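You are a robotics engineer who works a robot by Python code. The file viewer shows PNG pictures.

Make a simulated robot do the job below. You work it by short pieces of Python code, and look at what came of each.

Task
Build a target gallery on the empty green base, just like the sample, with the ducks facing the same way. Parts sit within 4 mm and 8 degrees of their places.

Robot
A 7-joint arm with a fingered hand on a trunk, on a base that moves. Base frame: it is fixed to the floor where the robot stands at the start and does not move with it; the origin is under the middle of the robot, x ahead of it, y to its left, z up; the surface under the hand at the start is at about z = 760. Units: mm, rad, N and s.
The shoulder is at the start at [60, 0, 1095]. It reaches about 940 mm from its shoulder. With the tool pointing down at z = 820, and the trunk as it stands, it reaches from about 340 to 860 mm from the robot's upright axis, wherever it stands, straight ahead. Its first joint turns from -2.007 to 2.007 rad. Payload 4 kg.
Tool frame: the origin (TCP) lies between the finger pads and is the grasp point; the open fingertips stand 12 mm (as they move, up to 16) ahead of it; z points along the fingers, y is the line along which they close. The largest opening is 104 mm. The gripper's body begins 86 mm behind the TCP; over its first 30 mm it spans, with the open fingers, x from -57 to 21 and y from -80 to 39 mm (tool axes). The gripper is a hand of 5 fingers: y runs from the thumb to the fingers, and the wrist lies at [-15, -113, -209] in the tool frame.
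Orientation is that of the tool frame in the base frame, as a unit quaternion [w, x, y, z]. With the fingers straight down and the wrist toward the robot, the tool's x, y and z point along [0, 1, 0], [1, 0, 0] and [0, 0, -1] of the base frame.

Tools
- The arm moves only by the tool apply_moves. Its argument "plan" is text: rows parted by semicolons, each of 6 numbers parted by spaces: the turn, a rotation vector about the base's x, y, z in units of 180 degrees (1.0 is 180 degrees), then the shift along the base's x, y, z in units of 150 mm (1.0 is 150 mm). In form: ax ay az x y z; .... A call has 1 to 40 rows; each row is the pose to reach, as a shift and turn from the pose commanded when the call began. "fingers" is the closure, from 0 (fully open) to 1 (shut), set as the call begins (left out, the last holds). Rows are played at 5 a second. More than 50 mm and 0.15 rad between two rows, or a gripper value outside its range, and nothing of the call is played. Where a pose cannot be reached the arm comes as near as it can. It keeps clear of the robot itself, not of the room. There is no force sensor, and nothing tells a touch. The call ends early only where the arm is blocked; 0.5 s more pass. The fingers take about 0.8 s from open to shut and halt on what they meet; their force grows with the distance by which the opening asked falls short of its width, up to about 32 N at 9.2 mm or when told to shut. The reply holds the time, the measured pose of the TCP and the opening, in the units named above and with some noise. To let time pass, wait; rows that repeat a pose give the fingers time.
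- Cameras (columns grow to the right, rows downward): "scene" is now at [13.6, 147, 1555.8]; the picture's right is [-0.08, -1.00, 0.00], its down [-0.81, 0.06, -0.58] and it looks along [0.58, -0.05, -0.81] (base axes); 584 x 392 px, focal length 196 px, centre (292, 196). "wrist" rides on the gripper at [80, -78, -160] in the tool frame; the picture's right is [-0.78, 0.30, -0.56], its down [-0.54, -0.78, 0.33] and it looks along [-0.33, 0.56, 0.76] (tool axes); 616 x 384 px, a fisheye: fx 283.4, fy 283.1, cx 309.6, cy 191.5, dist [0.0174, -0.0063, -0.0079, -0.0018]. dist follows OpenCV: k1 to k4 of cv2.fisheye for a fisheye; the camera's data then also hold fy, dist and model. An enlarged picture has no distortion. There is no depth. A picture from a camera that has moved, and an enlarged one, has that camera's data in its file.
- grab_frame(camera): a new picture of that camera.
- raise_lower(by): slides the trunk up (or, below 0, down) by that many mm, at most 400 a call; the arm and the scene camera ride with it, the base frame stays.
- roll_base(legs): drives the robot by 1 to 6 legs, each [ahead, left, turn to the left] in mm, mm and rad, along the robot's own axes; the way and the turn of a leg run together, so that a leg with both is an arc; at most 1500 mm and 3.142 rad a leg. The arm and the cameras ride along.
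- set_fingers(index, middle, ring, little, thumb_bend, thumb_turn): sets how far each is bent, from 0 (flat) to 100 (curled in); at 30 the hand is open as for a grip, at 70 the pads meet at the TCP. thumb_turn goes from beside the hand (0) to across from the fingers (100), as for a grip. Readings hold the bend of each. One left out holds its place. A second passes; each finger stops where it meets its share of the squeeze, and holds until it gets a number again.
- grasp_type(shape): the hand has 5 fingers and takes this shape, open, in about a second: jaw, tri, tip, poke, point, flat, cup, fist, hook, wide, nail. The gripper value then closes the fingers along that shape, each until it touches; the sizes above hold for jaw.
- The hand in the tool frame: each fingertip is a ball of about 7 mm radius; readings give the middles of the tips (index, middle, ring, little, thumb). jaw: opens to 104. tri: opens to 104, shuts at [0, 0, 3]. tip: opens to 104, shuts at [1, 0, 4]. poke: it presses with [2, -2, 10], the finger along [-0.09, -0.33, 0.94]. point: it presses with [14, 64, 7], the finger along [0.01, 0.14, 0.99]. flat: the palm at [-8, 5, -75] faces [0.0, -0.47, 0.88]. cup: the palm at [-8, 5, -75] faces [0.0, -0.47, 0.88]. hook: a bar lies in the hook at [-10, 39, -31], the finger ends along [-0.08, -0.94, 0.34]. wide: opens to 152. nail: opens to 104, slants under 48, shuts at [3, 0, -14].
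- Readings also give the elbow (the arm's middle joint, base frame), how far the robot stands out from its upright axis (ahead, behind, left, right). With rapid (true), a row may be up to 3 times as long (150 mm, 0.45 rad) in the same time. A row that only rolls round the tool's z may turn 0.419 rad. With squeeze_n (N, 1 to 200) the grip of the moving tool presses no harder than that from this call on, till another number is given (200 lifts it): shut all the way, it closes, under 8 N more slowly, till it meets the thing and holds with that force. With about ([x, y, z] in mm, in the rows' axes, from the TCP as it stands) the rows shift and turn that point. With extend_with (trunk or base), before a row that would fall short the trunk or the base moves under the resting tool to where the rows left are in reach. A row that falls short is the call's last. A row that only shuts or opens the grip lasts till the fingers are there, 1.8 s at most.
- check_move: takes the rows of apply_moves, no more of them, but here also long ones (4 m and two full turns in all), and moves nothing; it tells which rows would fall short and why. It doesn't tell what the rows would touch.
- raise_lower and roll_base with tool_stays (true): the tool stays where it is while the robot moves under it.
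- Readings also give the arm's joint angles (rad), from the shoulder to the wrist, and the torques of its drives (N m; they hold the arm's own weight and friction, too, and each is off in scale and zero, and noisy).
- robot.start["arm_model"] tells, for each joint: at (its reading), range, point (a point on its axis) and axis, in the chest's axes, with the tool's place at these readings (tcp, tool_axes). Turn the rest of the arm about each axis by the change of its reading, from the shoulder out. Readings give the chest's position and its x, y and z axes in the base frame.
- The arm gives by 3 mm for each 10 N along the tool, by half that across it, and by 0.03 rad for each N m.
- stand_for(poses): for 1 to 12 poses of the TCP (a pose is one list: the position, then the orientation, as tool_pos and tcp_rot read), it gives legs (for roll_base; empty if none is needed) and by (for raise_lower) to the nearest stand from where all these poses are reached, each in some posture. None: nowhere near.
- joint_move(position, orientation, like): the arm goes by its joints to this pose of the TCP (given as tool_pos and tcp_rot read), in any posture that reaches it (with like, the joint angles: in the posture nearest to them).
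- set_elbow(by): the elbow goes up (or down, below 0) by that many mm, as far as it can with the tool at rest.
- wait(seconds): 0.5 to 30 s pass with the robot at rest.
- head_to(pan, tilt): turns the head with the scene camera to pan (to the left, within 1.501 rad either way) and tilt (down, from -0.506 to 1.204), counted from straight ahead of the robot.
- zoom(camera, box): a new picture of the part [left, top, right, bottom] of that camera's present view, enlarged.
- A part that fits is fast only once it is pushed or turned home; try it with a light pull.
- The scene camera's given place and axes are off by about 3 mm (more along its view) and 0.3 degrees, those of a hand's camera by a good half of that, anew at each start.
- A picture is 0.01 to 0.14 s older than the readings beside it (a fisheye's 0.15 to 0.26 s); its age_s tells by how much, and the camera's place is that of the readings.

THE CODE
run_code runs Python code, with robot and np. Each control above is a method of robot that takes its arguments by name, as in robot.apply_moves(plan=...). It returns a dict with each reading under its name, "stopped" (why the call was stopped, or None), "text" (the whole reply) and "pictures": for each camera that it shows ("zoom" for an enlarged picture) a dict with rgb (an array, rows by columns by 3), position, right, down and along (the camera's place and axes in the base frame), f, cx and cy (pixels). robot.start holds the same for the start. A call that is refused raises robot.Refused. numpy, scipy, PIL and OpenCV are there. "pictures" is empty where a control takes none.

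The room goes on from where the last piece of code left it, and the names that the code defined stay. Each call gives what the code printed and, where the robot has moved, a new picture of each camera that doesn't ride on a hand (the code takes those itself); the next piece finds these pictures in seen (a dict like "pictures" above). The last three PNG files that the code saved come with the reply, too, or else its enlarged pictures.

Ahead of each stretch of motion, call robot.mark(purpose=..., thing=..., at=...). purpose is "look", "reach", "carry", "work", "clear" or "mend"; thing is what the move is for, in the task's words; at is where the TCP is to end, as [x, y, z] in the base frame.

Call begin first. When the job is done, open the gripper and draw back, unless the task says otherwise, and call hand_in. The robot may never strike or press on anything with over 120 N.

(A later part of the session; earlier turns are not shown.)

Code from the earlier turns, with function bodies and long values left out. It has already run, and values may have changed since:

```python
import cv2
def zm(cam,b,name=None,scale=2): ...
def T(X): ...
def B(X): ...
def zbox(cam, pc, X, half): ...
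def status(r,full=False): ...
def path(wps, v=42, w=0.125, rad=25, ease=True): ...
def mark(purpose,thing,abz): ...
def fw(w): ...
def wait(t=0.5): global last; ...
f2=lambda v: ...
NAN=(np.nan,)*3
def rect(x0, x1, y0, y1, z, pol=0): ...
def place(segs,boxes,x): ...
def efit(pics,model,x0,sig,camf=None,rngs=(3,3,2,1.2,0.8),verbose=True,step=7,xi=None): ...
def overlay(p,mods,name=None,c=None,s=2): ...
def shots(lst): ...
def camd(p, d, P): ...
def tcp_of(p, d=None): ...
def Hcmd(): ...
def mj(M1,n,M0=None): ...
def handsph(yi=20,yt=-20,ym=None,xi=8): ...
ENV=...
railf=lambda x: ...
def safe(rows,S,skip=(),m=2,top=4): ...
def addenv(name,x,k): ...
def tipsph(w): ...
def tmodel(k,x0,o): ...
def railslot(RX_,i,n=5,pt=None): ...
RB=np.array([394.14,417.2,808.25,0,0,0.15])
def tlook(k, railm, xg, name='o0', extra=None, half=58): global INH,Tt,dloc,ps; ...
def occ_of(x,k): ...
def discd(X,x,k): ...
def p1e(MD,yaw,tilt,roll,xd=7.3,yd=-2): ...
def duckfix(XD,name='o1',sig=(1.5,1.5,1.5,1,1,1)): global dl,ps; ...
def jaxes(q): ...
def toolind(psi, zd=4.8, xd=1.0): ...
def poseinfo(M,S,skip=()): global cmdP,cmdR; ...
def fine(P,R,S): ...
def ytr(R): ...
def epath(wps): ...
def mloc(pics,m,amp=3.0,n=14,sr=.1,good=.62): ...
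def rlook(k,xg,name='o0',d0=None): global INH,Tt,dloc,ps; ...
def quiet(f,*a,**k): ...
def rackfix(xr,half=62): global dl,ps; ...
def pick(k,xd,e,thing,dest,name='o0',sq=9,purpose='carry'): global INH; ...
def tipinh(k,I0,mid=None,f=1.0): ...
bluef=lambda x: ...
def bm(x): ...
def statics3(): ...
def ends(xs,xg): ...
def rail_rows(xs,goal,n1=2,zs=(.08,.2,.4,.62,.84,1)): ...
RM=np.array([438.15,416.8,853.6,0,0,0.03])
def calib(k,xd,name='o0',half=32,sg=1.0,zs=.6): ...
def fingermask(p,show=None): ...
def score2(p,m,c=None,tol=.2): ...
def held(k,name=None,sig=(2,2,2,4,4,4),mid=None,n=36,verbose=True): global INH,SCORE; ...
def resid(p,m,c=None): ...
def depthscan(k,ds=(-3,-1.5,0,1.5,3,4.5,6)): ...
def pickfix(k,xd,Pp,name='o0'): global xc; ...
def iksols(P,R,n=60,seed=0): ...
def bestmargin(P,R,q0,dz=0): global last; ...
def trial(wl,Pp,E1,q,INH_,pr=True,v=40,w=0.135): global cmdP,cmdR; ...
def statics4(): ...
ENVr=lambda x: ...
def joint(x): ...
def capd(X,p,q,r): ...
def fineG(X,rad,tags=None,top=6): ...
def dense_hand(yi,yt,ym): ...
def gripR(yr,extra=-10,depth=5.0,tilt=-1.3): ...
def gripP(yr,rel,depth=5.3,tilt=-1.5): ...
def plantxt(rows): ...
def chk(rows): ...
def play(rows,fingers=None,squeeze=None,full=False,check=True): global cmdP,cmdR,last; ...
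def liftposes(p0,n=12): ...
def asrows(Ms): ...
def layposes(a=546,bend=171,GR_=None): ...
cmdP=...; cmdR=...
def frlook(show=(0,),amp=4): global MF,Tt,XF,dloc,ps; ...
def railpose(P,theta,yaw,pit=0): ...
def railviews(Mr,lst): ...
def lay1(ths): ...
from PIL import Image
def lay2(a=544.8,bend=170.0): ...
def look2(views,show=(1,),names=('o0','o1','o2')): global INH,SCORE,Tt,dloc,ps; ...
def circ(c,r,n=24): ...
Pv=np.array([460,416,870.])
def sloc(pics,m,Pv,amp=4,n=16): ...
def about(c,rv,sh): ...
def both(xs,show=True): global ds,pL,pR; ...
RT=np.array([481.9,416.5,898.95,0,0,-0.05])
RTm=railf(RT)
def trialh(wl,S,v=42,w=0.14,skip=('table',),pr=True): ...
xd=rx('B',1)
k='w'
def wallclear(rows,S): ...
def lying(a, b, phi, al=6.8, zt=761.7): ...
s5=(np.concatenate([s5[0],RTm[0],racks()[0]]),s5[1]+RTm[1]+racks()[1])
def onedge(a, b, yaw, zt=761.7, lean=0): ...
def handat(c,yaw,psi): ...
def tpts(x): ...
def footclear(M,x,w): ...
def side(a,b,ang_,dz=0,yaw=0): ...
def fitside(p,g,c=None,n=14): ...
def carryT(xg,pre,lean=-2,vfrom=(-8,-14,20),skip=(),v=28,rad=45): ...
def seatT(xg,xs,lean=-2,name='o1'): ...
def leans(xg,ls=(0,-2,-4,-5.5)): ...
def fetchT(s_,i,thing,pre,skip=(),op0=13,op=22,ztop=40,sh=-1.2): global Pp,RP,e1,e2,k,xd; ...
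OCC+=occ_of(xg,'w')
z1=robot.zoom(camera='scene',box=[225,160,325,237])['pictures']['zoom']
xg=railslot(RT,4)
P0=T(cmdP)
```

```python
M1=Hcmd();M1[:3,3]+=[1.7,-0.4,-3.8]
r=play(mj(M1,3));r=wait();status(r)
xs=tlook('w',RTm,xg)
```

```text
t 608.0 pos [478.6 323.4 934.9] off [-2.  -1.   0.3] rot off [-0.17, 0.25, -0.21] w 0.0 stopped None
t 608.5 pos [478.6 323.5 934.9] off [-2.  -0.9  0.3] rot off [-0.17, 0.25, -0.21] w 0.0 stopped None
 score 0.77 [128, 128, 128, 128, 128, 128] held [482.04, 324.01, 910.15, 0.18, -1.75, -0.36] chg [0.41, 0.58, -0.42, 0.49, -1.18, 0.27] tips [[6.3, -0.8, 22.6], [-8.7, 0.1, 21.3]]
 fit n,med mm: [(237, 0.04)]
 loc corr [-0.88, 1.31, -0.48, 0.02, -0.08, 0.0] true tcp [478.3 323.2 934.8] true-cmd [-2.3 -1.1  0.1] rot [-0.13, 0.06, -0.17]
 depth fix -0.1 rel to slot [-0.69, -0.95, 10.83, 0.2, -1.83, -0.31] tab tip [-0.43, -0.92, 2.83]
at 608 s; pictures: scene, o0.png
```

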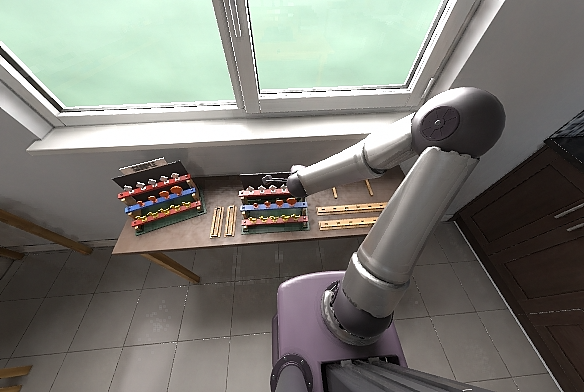

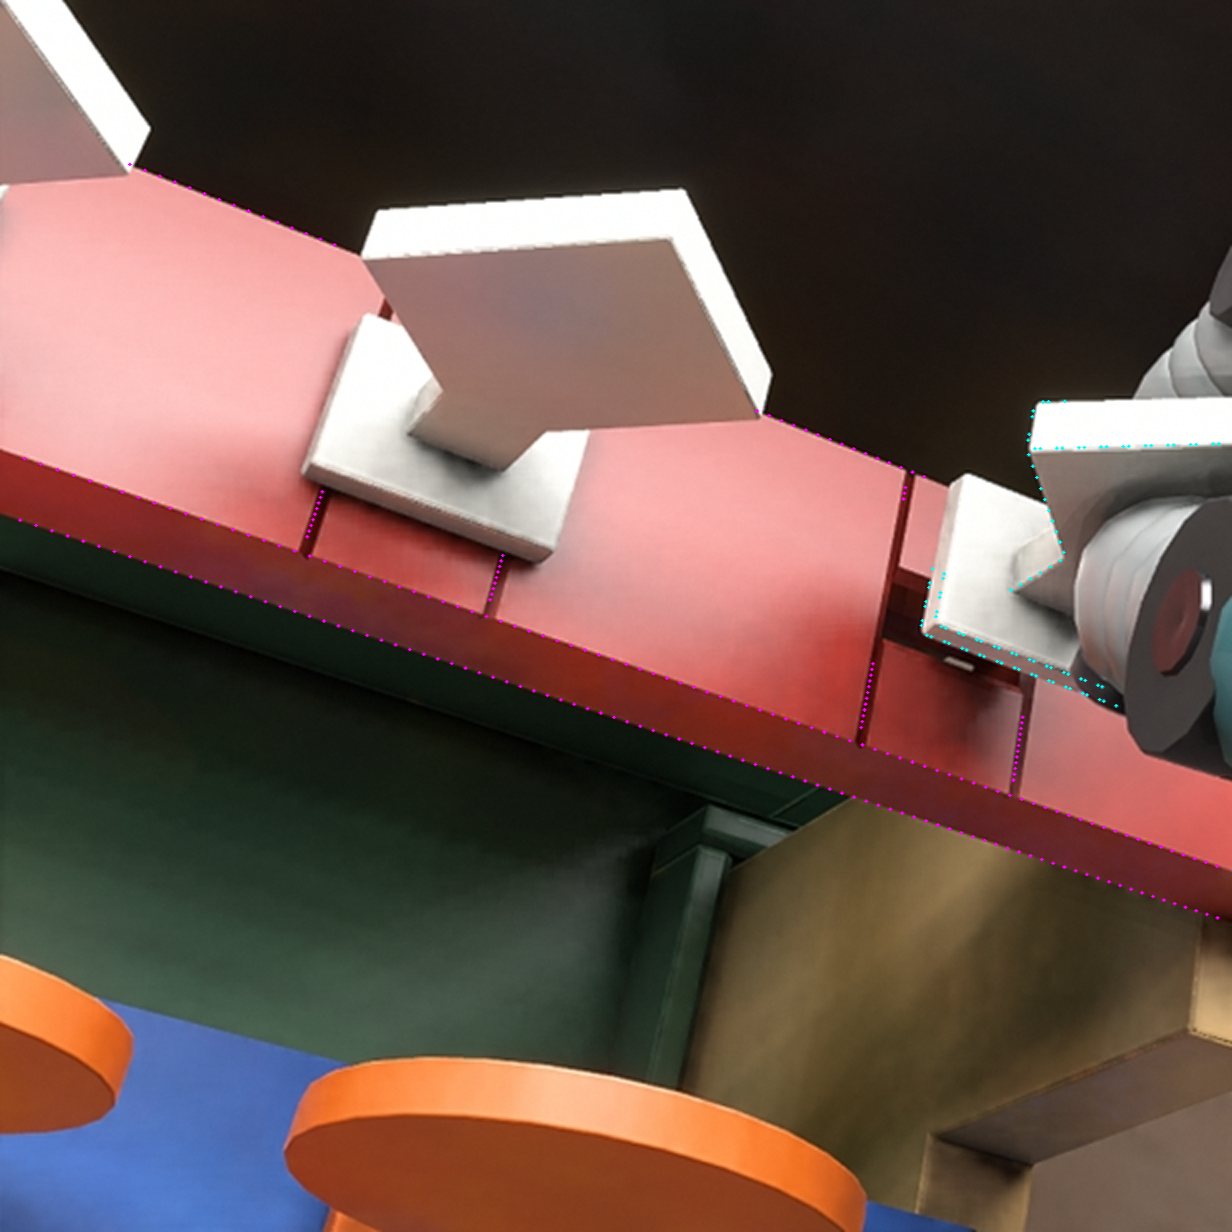

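```python
ok,xs=seatT(xg,xs+[0.3,0.3,0.3,0,0,0],lean=-1.6);leans(xg,(-1.6,))
```

```text
wall clearance 10.1
t 610.2 pos [480.6 323.2 924.3] off [-0.3 -1.9  0.4] rot off [-0.02, 0.18, -0.01] w 0.0 stopped None
t 610.7 pos [480.5 322.9 923.8] off [-0.5 -2.1 -0.1] rot off [-0.02, 0.18, -0.01] w 0.0 stopped None
 score 0.77 [124, 124, 124, 124, 124, 124] held [482.92, 325.43, 898.02, 0.25, -0.68, -0.19] chg [-0.38, -0.03, -0.12, 0.04, 1.02, -0.39] tips [[6.3, -0.8, 22.7], [-8.6, 0.1, 21.1]]
 fit n,med mm: [(215, 0.04)]
 loc corr [-0.4, 0.55, 0.71, 0.03, -0.07, -0.04] true tcp [480.1 323.8 923.9] true-cmd [-0.8 -1.3 -0.1] rot [0.1, -0.11, 0.05]
 depth fix -0.1 rel to slot [0.71, -0.32, -0.17, 0.28, -0.75, -0.17] tab tip [0.81, -0.28, -8.17]
 seated
plate at tool y 1.8
-1.6 [478.89, 324.26, 924.8] [-8.25, -10.28, 1.6] [(13.2, [8, 32, -33]), (10.1, [8, 36, -33]), (13.0, [8, 36, -33])]
at 611 s; pictures: scene, o1.png
```

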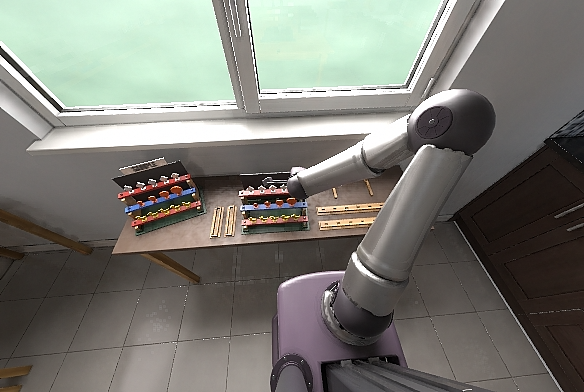

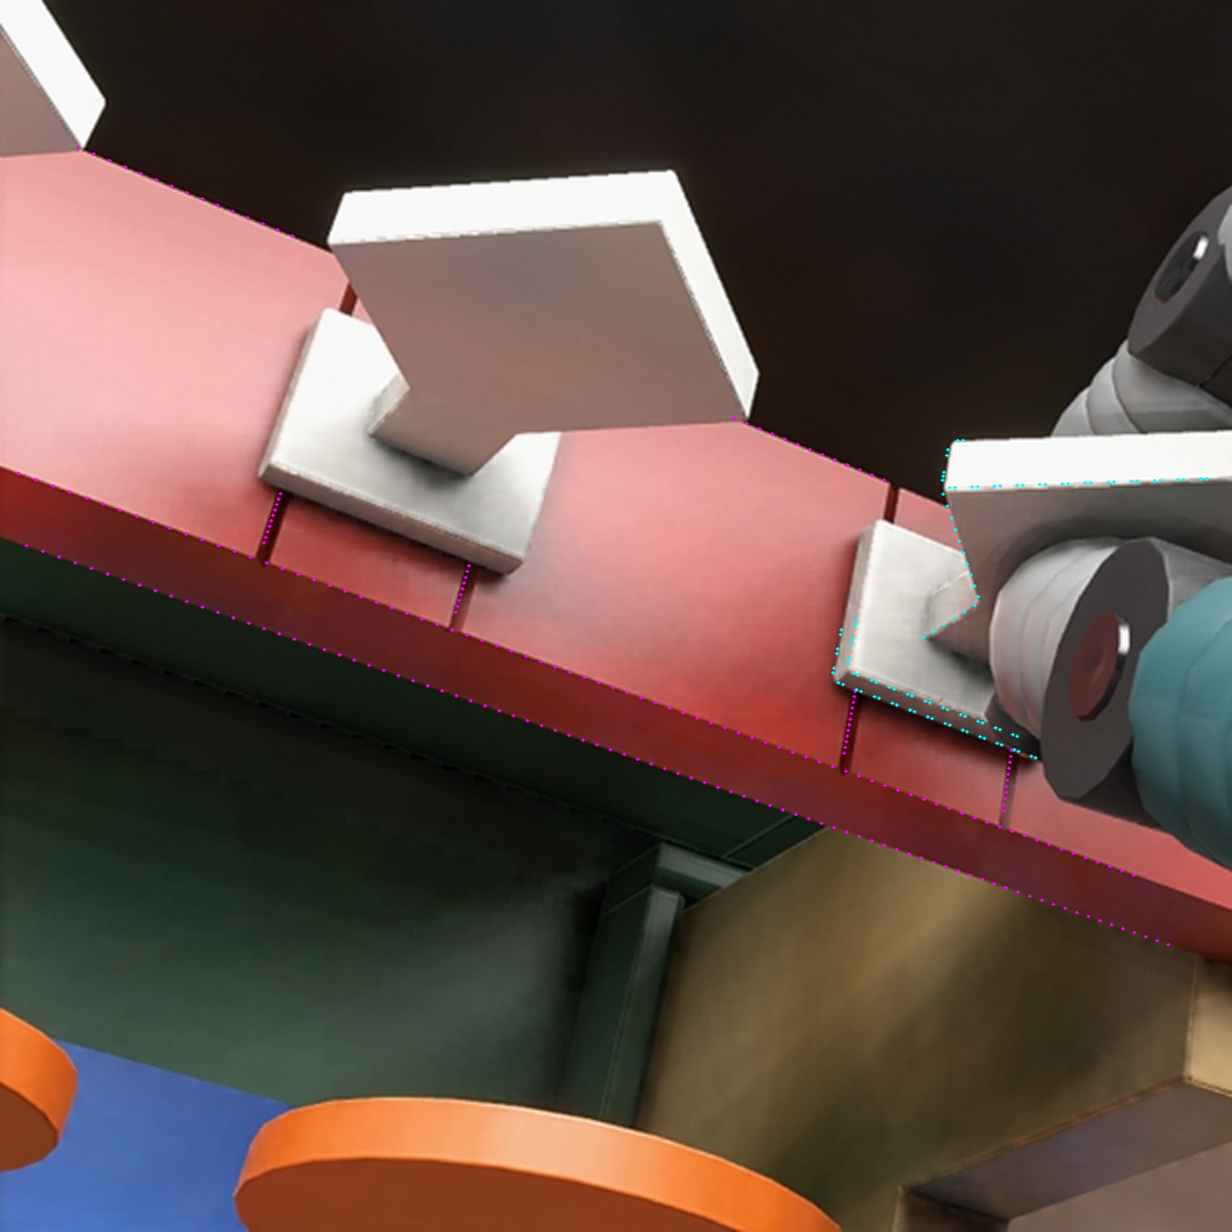

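```python
addenv('W4',xg,'w');OCC+=occ_of(xg,'w')
P0=T(cmdP);Pa=P0+[0.6,0,0];R0=cmdR;Pend=np.array([415,170,1000.])
cp=cmdP;cmdP=B(Pa)
rows=[(B(P0+[.3,0,0]),R0),(B(Pa),R0)]+path([(Pa+[0,-10,28],R0),(Pa+[-12,-45,50],R0),([452,235,990],R0)],v=34,rad=25);cmdP=cp
safe(rows,tipsph(15),skip=('wall','W4'),m=4);assert wallclear(rows,tipsph(15))>3
mark('clear','fifth white diamond',Pend)
r=play(rows,fingers=fw(15))
rows=path([(Pend,R0)],v=25);safe(rows,handsph(59,-60,None,0),m=15)
r=play(rows,fingers=0,full=True);r=wait(1.0)
z1=robot.zoom(camera='scene',box=[225,160,325,237])['pictures']['zoom'];Image.fromarray(cv2.resize(z1['rgb'],None,fx=2,fy=2,interpolation=cv2.INTER_CUBIC)).save('a.png')
z2=robot.zoom(camera='scene',box=[105,152,220,240])['pictures']['zoom'];Image.fromarray(cv2.resize(z2['rgb'],None,fx=2,fy=2,interpolation=cv2.INTER_CUBIC)).save('b.png')
pw=shots([([440,416,850],190)])[0];Image.fromarray(cv2.resize(pw['rgb'],None,fx=2,fy=2,interpolation=cv2.INTER_CUBIC)).save('c.png')
```

```text
clearance [('railT', (12.7, 0.3, [0, -14, 3])), ('C3', (22.6, 0.0, [0, -17, -4])), ('W3', (24.2, 1.3, [0, -14, 3])), ('pinR', (30.5, 0.0, [0, 14, 4]))]
 wall clearance 6.3
t 613.5 pos [450.8 234.6 990.9] off [-1.2 -0.4  0.9] rot off [-0.0, 0.02, -0.01] w 16.9 stopped None
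 clearance [('wall', (65.1, 0.0, [0, 59, 4])), ('W4', (99.3, 0.0, [0, 59, 4])), ('railT', (103.4, 0.0, [0, 59, 4])), ('pinR', (104.1, 0.0, [0, 59, 4]))]
t 615.1 pos [ 413.6  167.  1002.4] off [-1.4 -3.   2.4] rot off [-0.02, 0.02, 0.15] w 97.6 stopped None
 tips [[-0.3, 57.8, 2.9], [-8.8, -3.8, -47.3], [-24.7, -6.9, -55.1], [-36.3, -8.2, -61.7], [0.4, -60.2, 0.8]] bend [31.0, 93.0, 95.0, 96.0, 34.0, 97.0] 
 q [1.705, 0.126, 1.511, 2.375, 0.564, -0.056, -0.667] tq [0.26, -1.88, 0.44, -6.48, -0.07, -0.63, 0.02] elbow [  24.2  183.  1441.8]
at 620 s; pictures: scene, a.png, b.png, c.png
```

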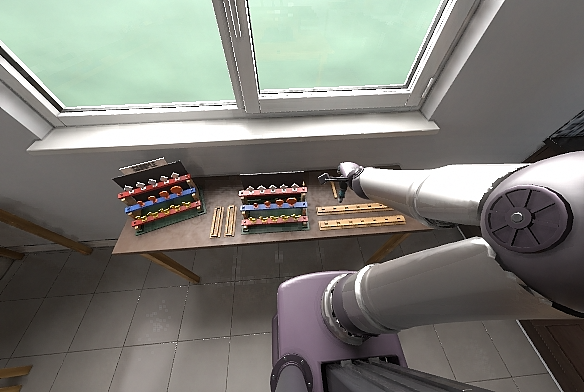

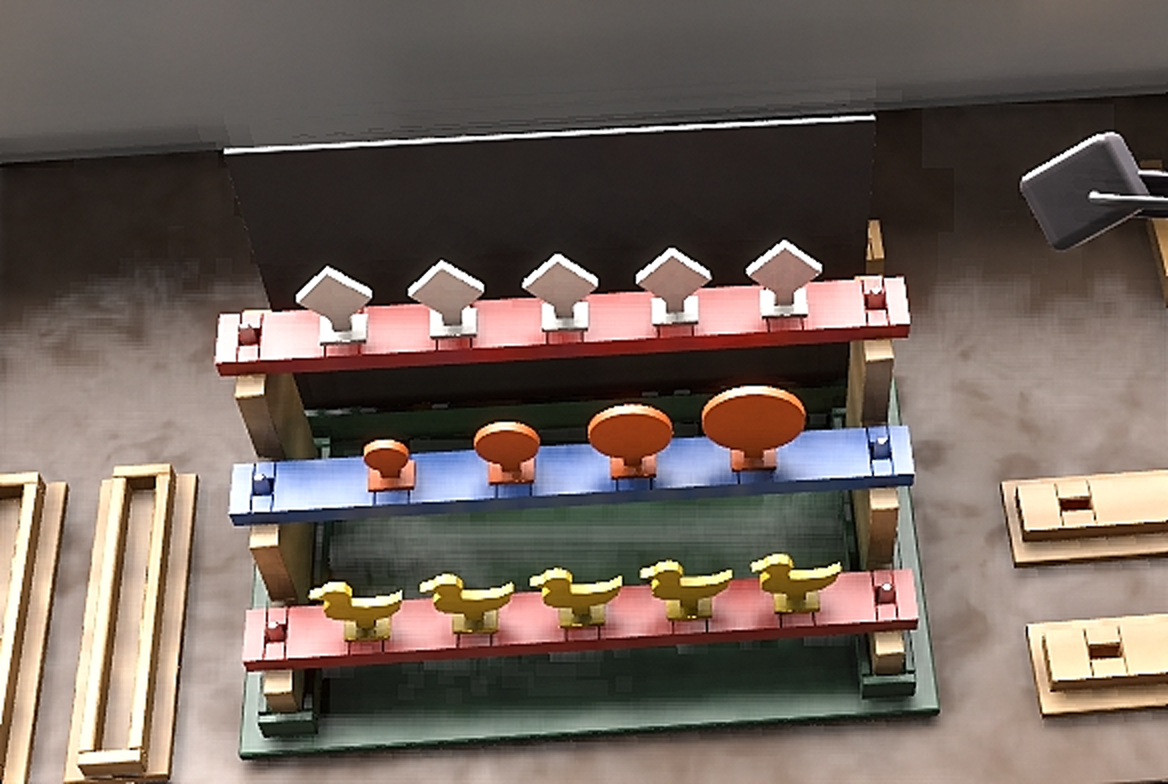

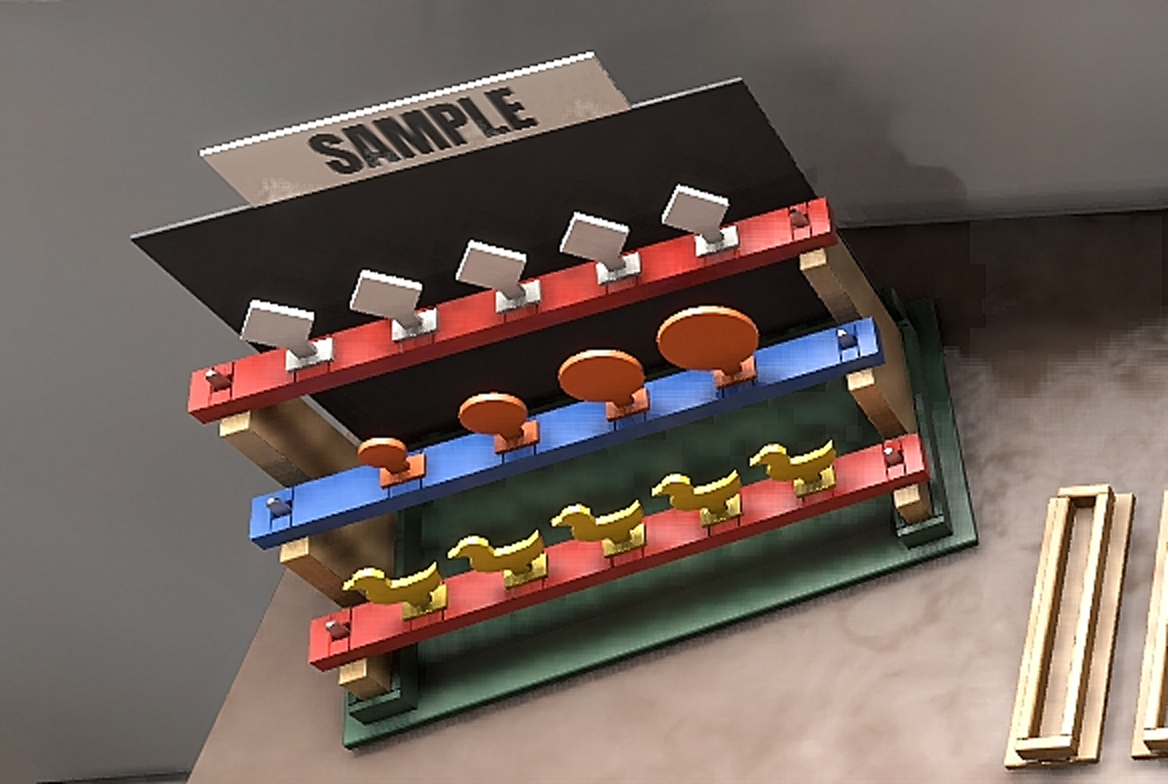

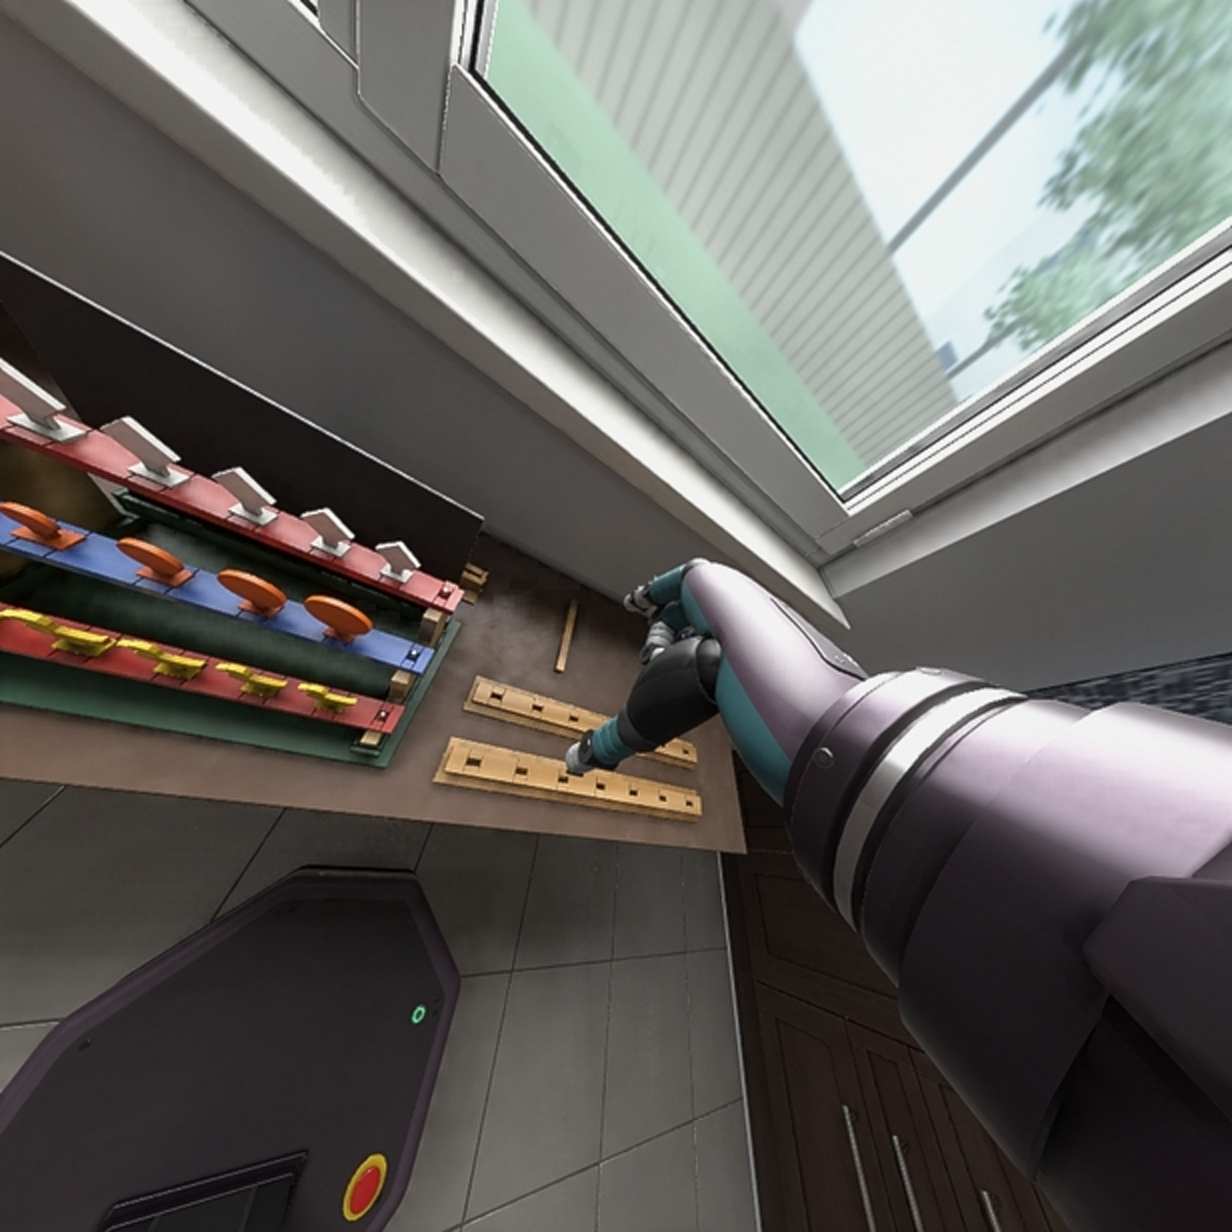

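```python
W=robot.grab_frame(camera='scene')['pictures']['scene']
pA=zm('scene',zbox('scene',W,[450,416,860],45))
occ=list(OCC);m5=(s5[0],s5[1]+occ)
ds=sloc([pA],m5,Pv,n=6,amp=2);cA=camd(pA,ds,Pv)
pw=shots([([470,330,880],70),([470,410,880],60),([470,490,880],55),([394,345,815],65),([394,460,815],60)])
P,R=tcp_of(pw[0]);dW=mloc(pw,m5,amp=4,sr=.25,good=.55,n=8);cW=[camd(p,dW,P) for p in pw]
pics=[pA]+pw;cams=[cA]+cW
items=[('w',railslot(RT,i)) for i in range(5)]+[(k_,railslot(RM,i,4,50.0)) for i,k_ in enumerate(('c1','c2','c3','c4'))]+[('dL',railslot(RB,i)) for i in range(5)]
for k_,xn in items:
    try:
        mf=tmodel(k_,xn,cW[0][1]);x,sd=efit(pics[1:],mf,xn,(2,2,2,4,4,4),lambda x,j:cams[j+1],rngs=(2,1.5,1,.8),verbose=False)
        mf2=tmodel(k_,xn,cA[1]);x2,sd2=efit([pA],mf2,xn,(2,2,.7,3,3,3),lambda x,j:cA,rngs=(2,1.5,1.2),verbose=False)
        print(k_,'wrist',np.round(x-xn,1).tolist(),'scene',np.round(x2-xn,1).tolist())
    except Exception as e: print(k_,e)
for n_,f_,x0 in (('top',railf,RT),('blue',bluef,RM),('bottom',railf,RB)):
    x,sd=efit(pics,lambda x:(f_(x)[0],f_(x)[1]+occ),np.array(x0,float),(2,2,2,1,1,1),lambda x,j:cams[j],rngs=(2,1.5,1),verbose=False);print(n_,f2(x))
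wl_=place(np.array([s[:2]+(NAN,) for s in rect(0,3,-130,130,190)],float),[],np.array([521.9,416,770,0,1.7,0]))
overlay(pA,[m5,wl_],'o0',cA);overlay(pw[0],[m5,wl_],'o1',cW[0]);
pv=shots([([526,300,940],45)])[0];overlay(pv,[wl_],'o2',camd(pv,dW,P));
```

```text
scene loc 0.87 [-0.1, 0.55, -0.16, -0.07, 0.31, 0.15] [0.15, 0.07, 0.23, 0.05, 0.06, 0.04]
 loc score 0.85 try 0 fit n,med mm: [(1117, 0.09), (404, 0.16), (270, 0.15), (767, 0.26), (1008, 0.26)]
 loc corr [0.0, 0.46, 0.25, 0.05, 0.22, 0.12] true tcp [ 415.1  168.3 1002.1] true-cmd [ 0.1 -1.7  2.1] rot [0.11, 0.15, 0.15]
w wrist [-0.3, -0.8, -0.0, 0.1, -0.2, 0.7] scene [0.0, -0.3, 0.0, 0.3, -1.0, 1.2]
w wrist [-0.6, -0.7, 0.4, 0.4, -0.4, 0.6] scene [-0.1, 0.2, 0.0, 0.2, -0.8, 0.8]
w wrist [-0.2, -0.9, 0.3, 0.2, -0.4, -1.9] scene [0.1, -0.2, 0.0, 0.3, -0.6, -1.3]
w wrist [-0.1, -0.6, 0.2, 0.5, -0.6, -0.0] scene [-0.0, -0.4, 0.0, -0.1, -0.5, -0.1]
w wrist [0.7, -0.3, 0.2, 0.3, -0.6, -0.6] scene [0.9, -0.1, 0.1, -0.2, -0.7, -1.1]
c1 wrist [0.6, 0.1, -0.1, 0.2, 0.1, -0.2] scene [0.8, 0.1, 0.0, 0.0, -0.7, 0.7]
c2 wrist [0.7, 1.0, -1.1, 0.5, 0.3, -0.9] scene [0.4, 0.4, 0.1, -0.5, -0.0, -0.7]
c3 wrist [0.1, 0.5, -1.1, 0.2, 0.2, -0.1] scene [-0.1, 0.1, 0.0, -0.3, -0.2, -0.1]
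c4 wrist [0.2, 0.2, -0.8, 0.0, 0.2, -2.0] scene [0.1, 0.0, 0.1, -0.1, -0.2, -1.9]
dL wrist [-0.0, 0.4, 0.3, -0.2, -0.1, 0.2] scene [0.9, -0.6, 0.1, -0.9, -0.4, -0.6]
dL wrist [0.7, 0.1, -0.2, -0.1, -0.0, -0.1] scene [1.2, -0.6, 0.1, -0.9, -0.5, -0.2]
dL wrist [-0.1, -0.5, 1.3, -0.4, 0.1, 0.7] scene [0.9, -0.0, 0.1, -0.5, -0.8, 0.6]
dL wrist [0.3, -0.4, 1.2, -0.4, 0.1, -0.0] scene [1.0, -0.1, 0.1, -0.1, -0.5, 0.1]
dL wrist [0.1, -0.7, 2.2, -0.2, 0.1, 0.0] scene [0.9, -0.5, 0.1, -0.5, -0.5, -0.0]
top [482.02, 416.38, 898.68, -0.19, 0.24, -0.07]
blue [438.18, 416.84, 853.44, 0.05, 0.12, 0.04]
bottom [394.2, 417.25, 808.35, 0.02, 0.17, 0.09]
at 630 s; pictures: o0.png, o1.png, o2.png
```

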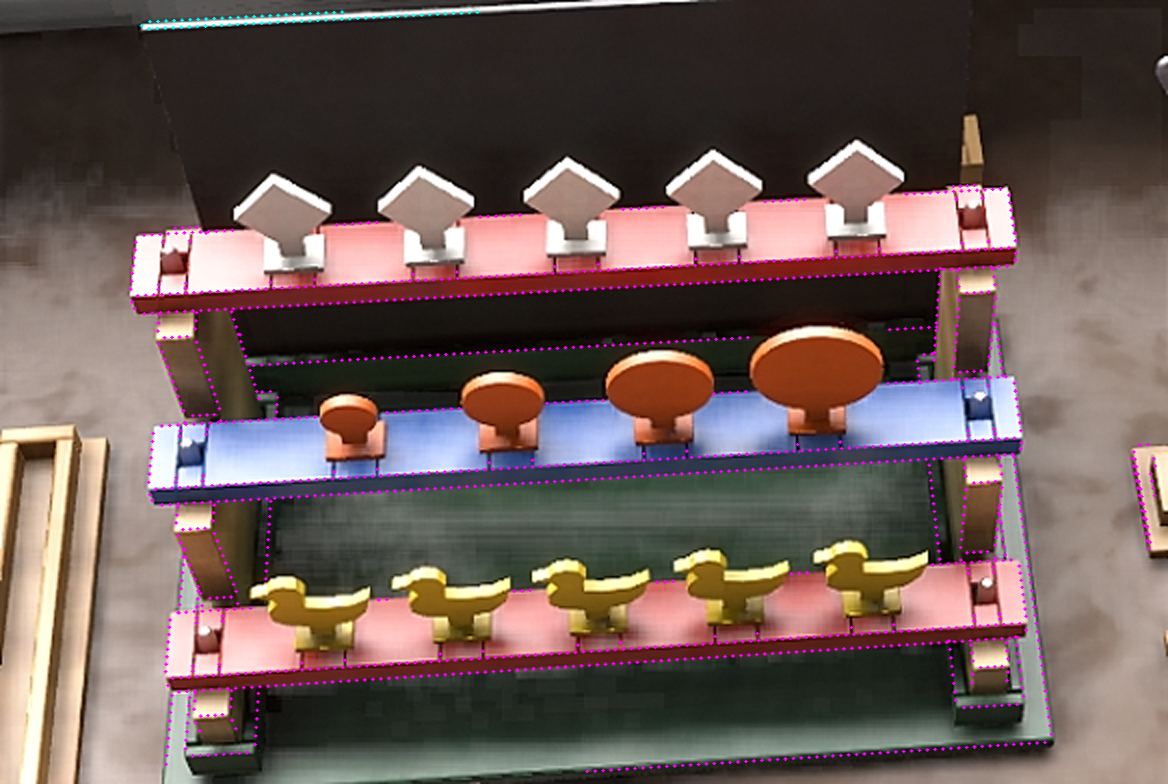

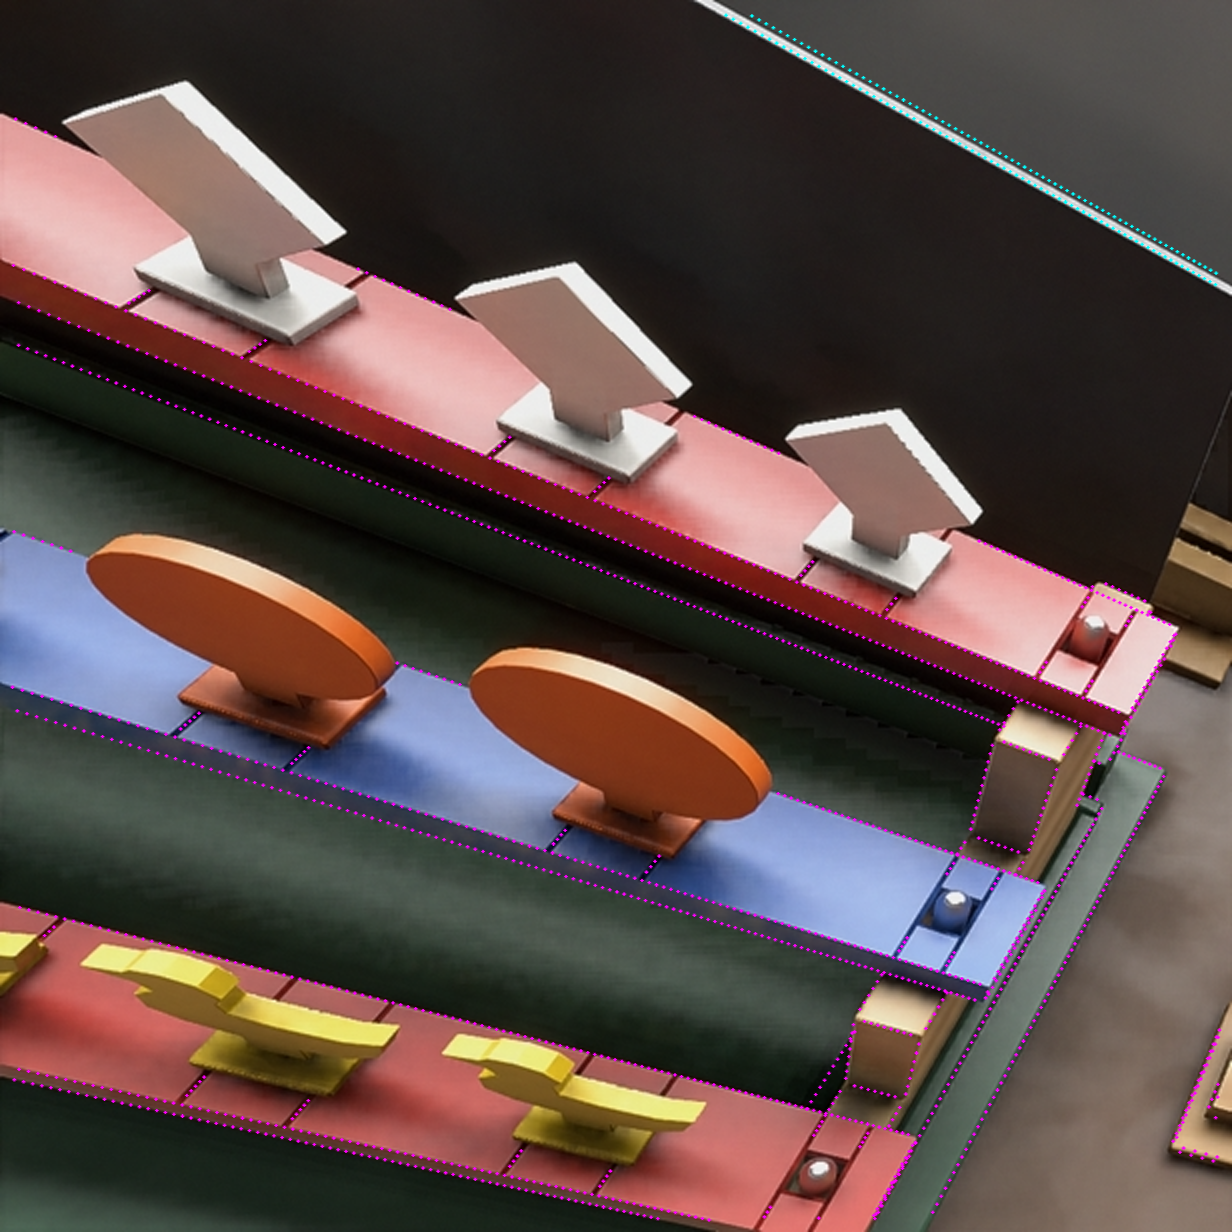

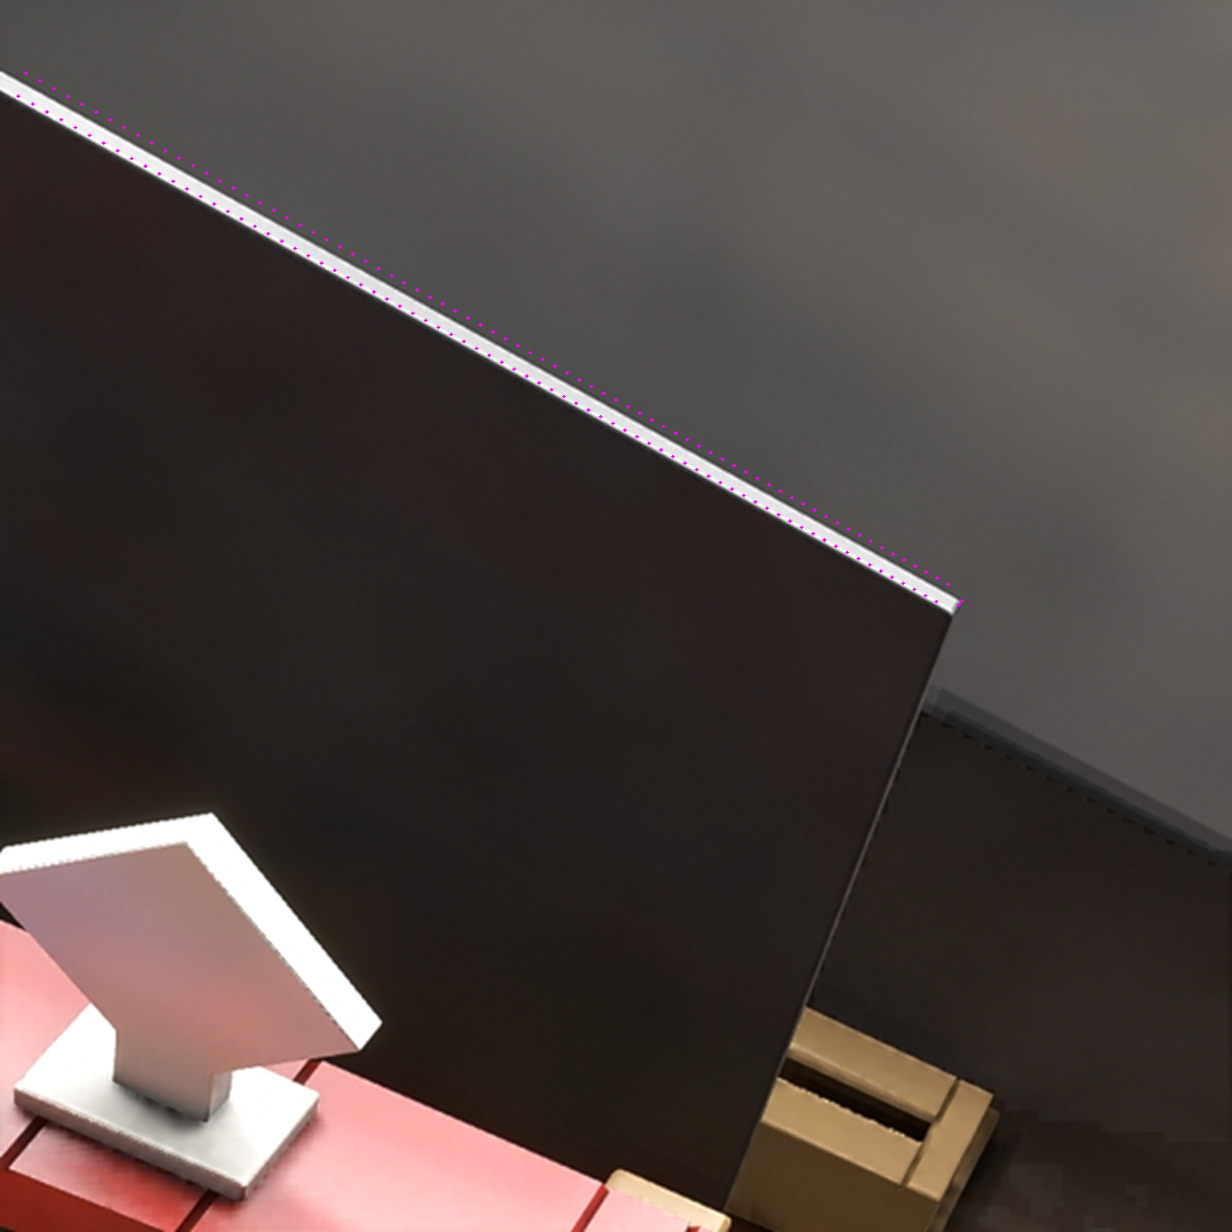

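Request:
hand_in()

```text
Handed in.
```

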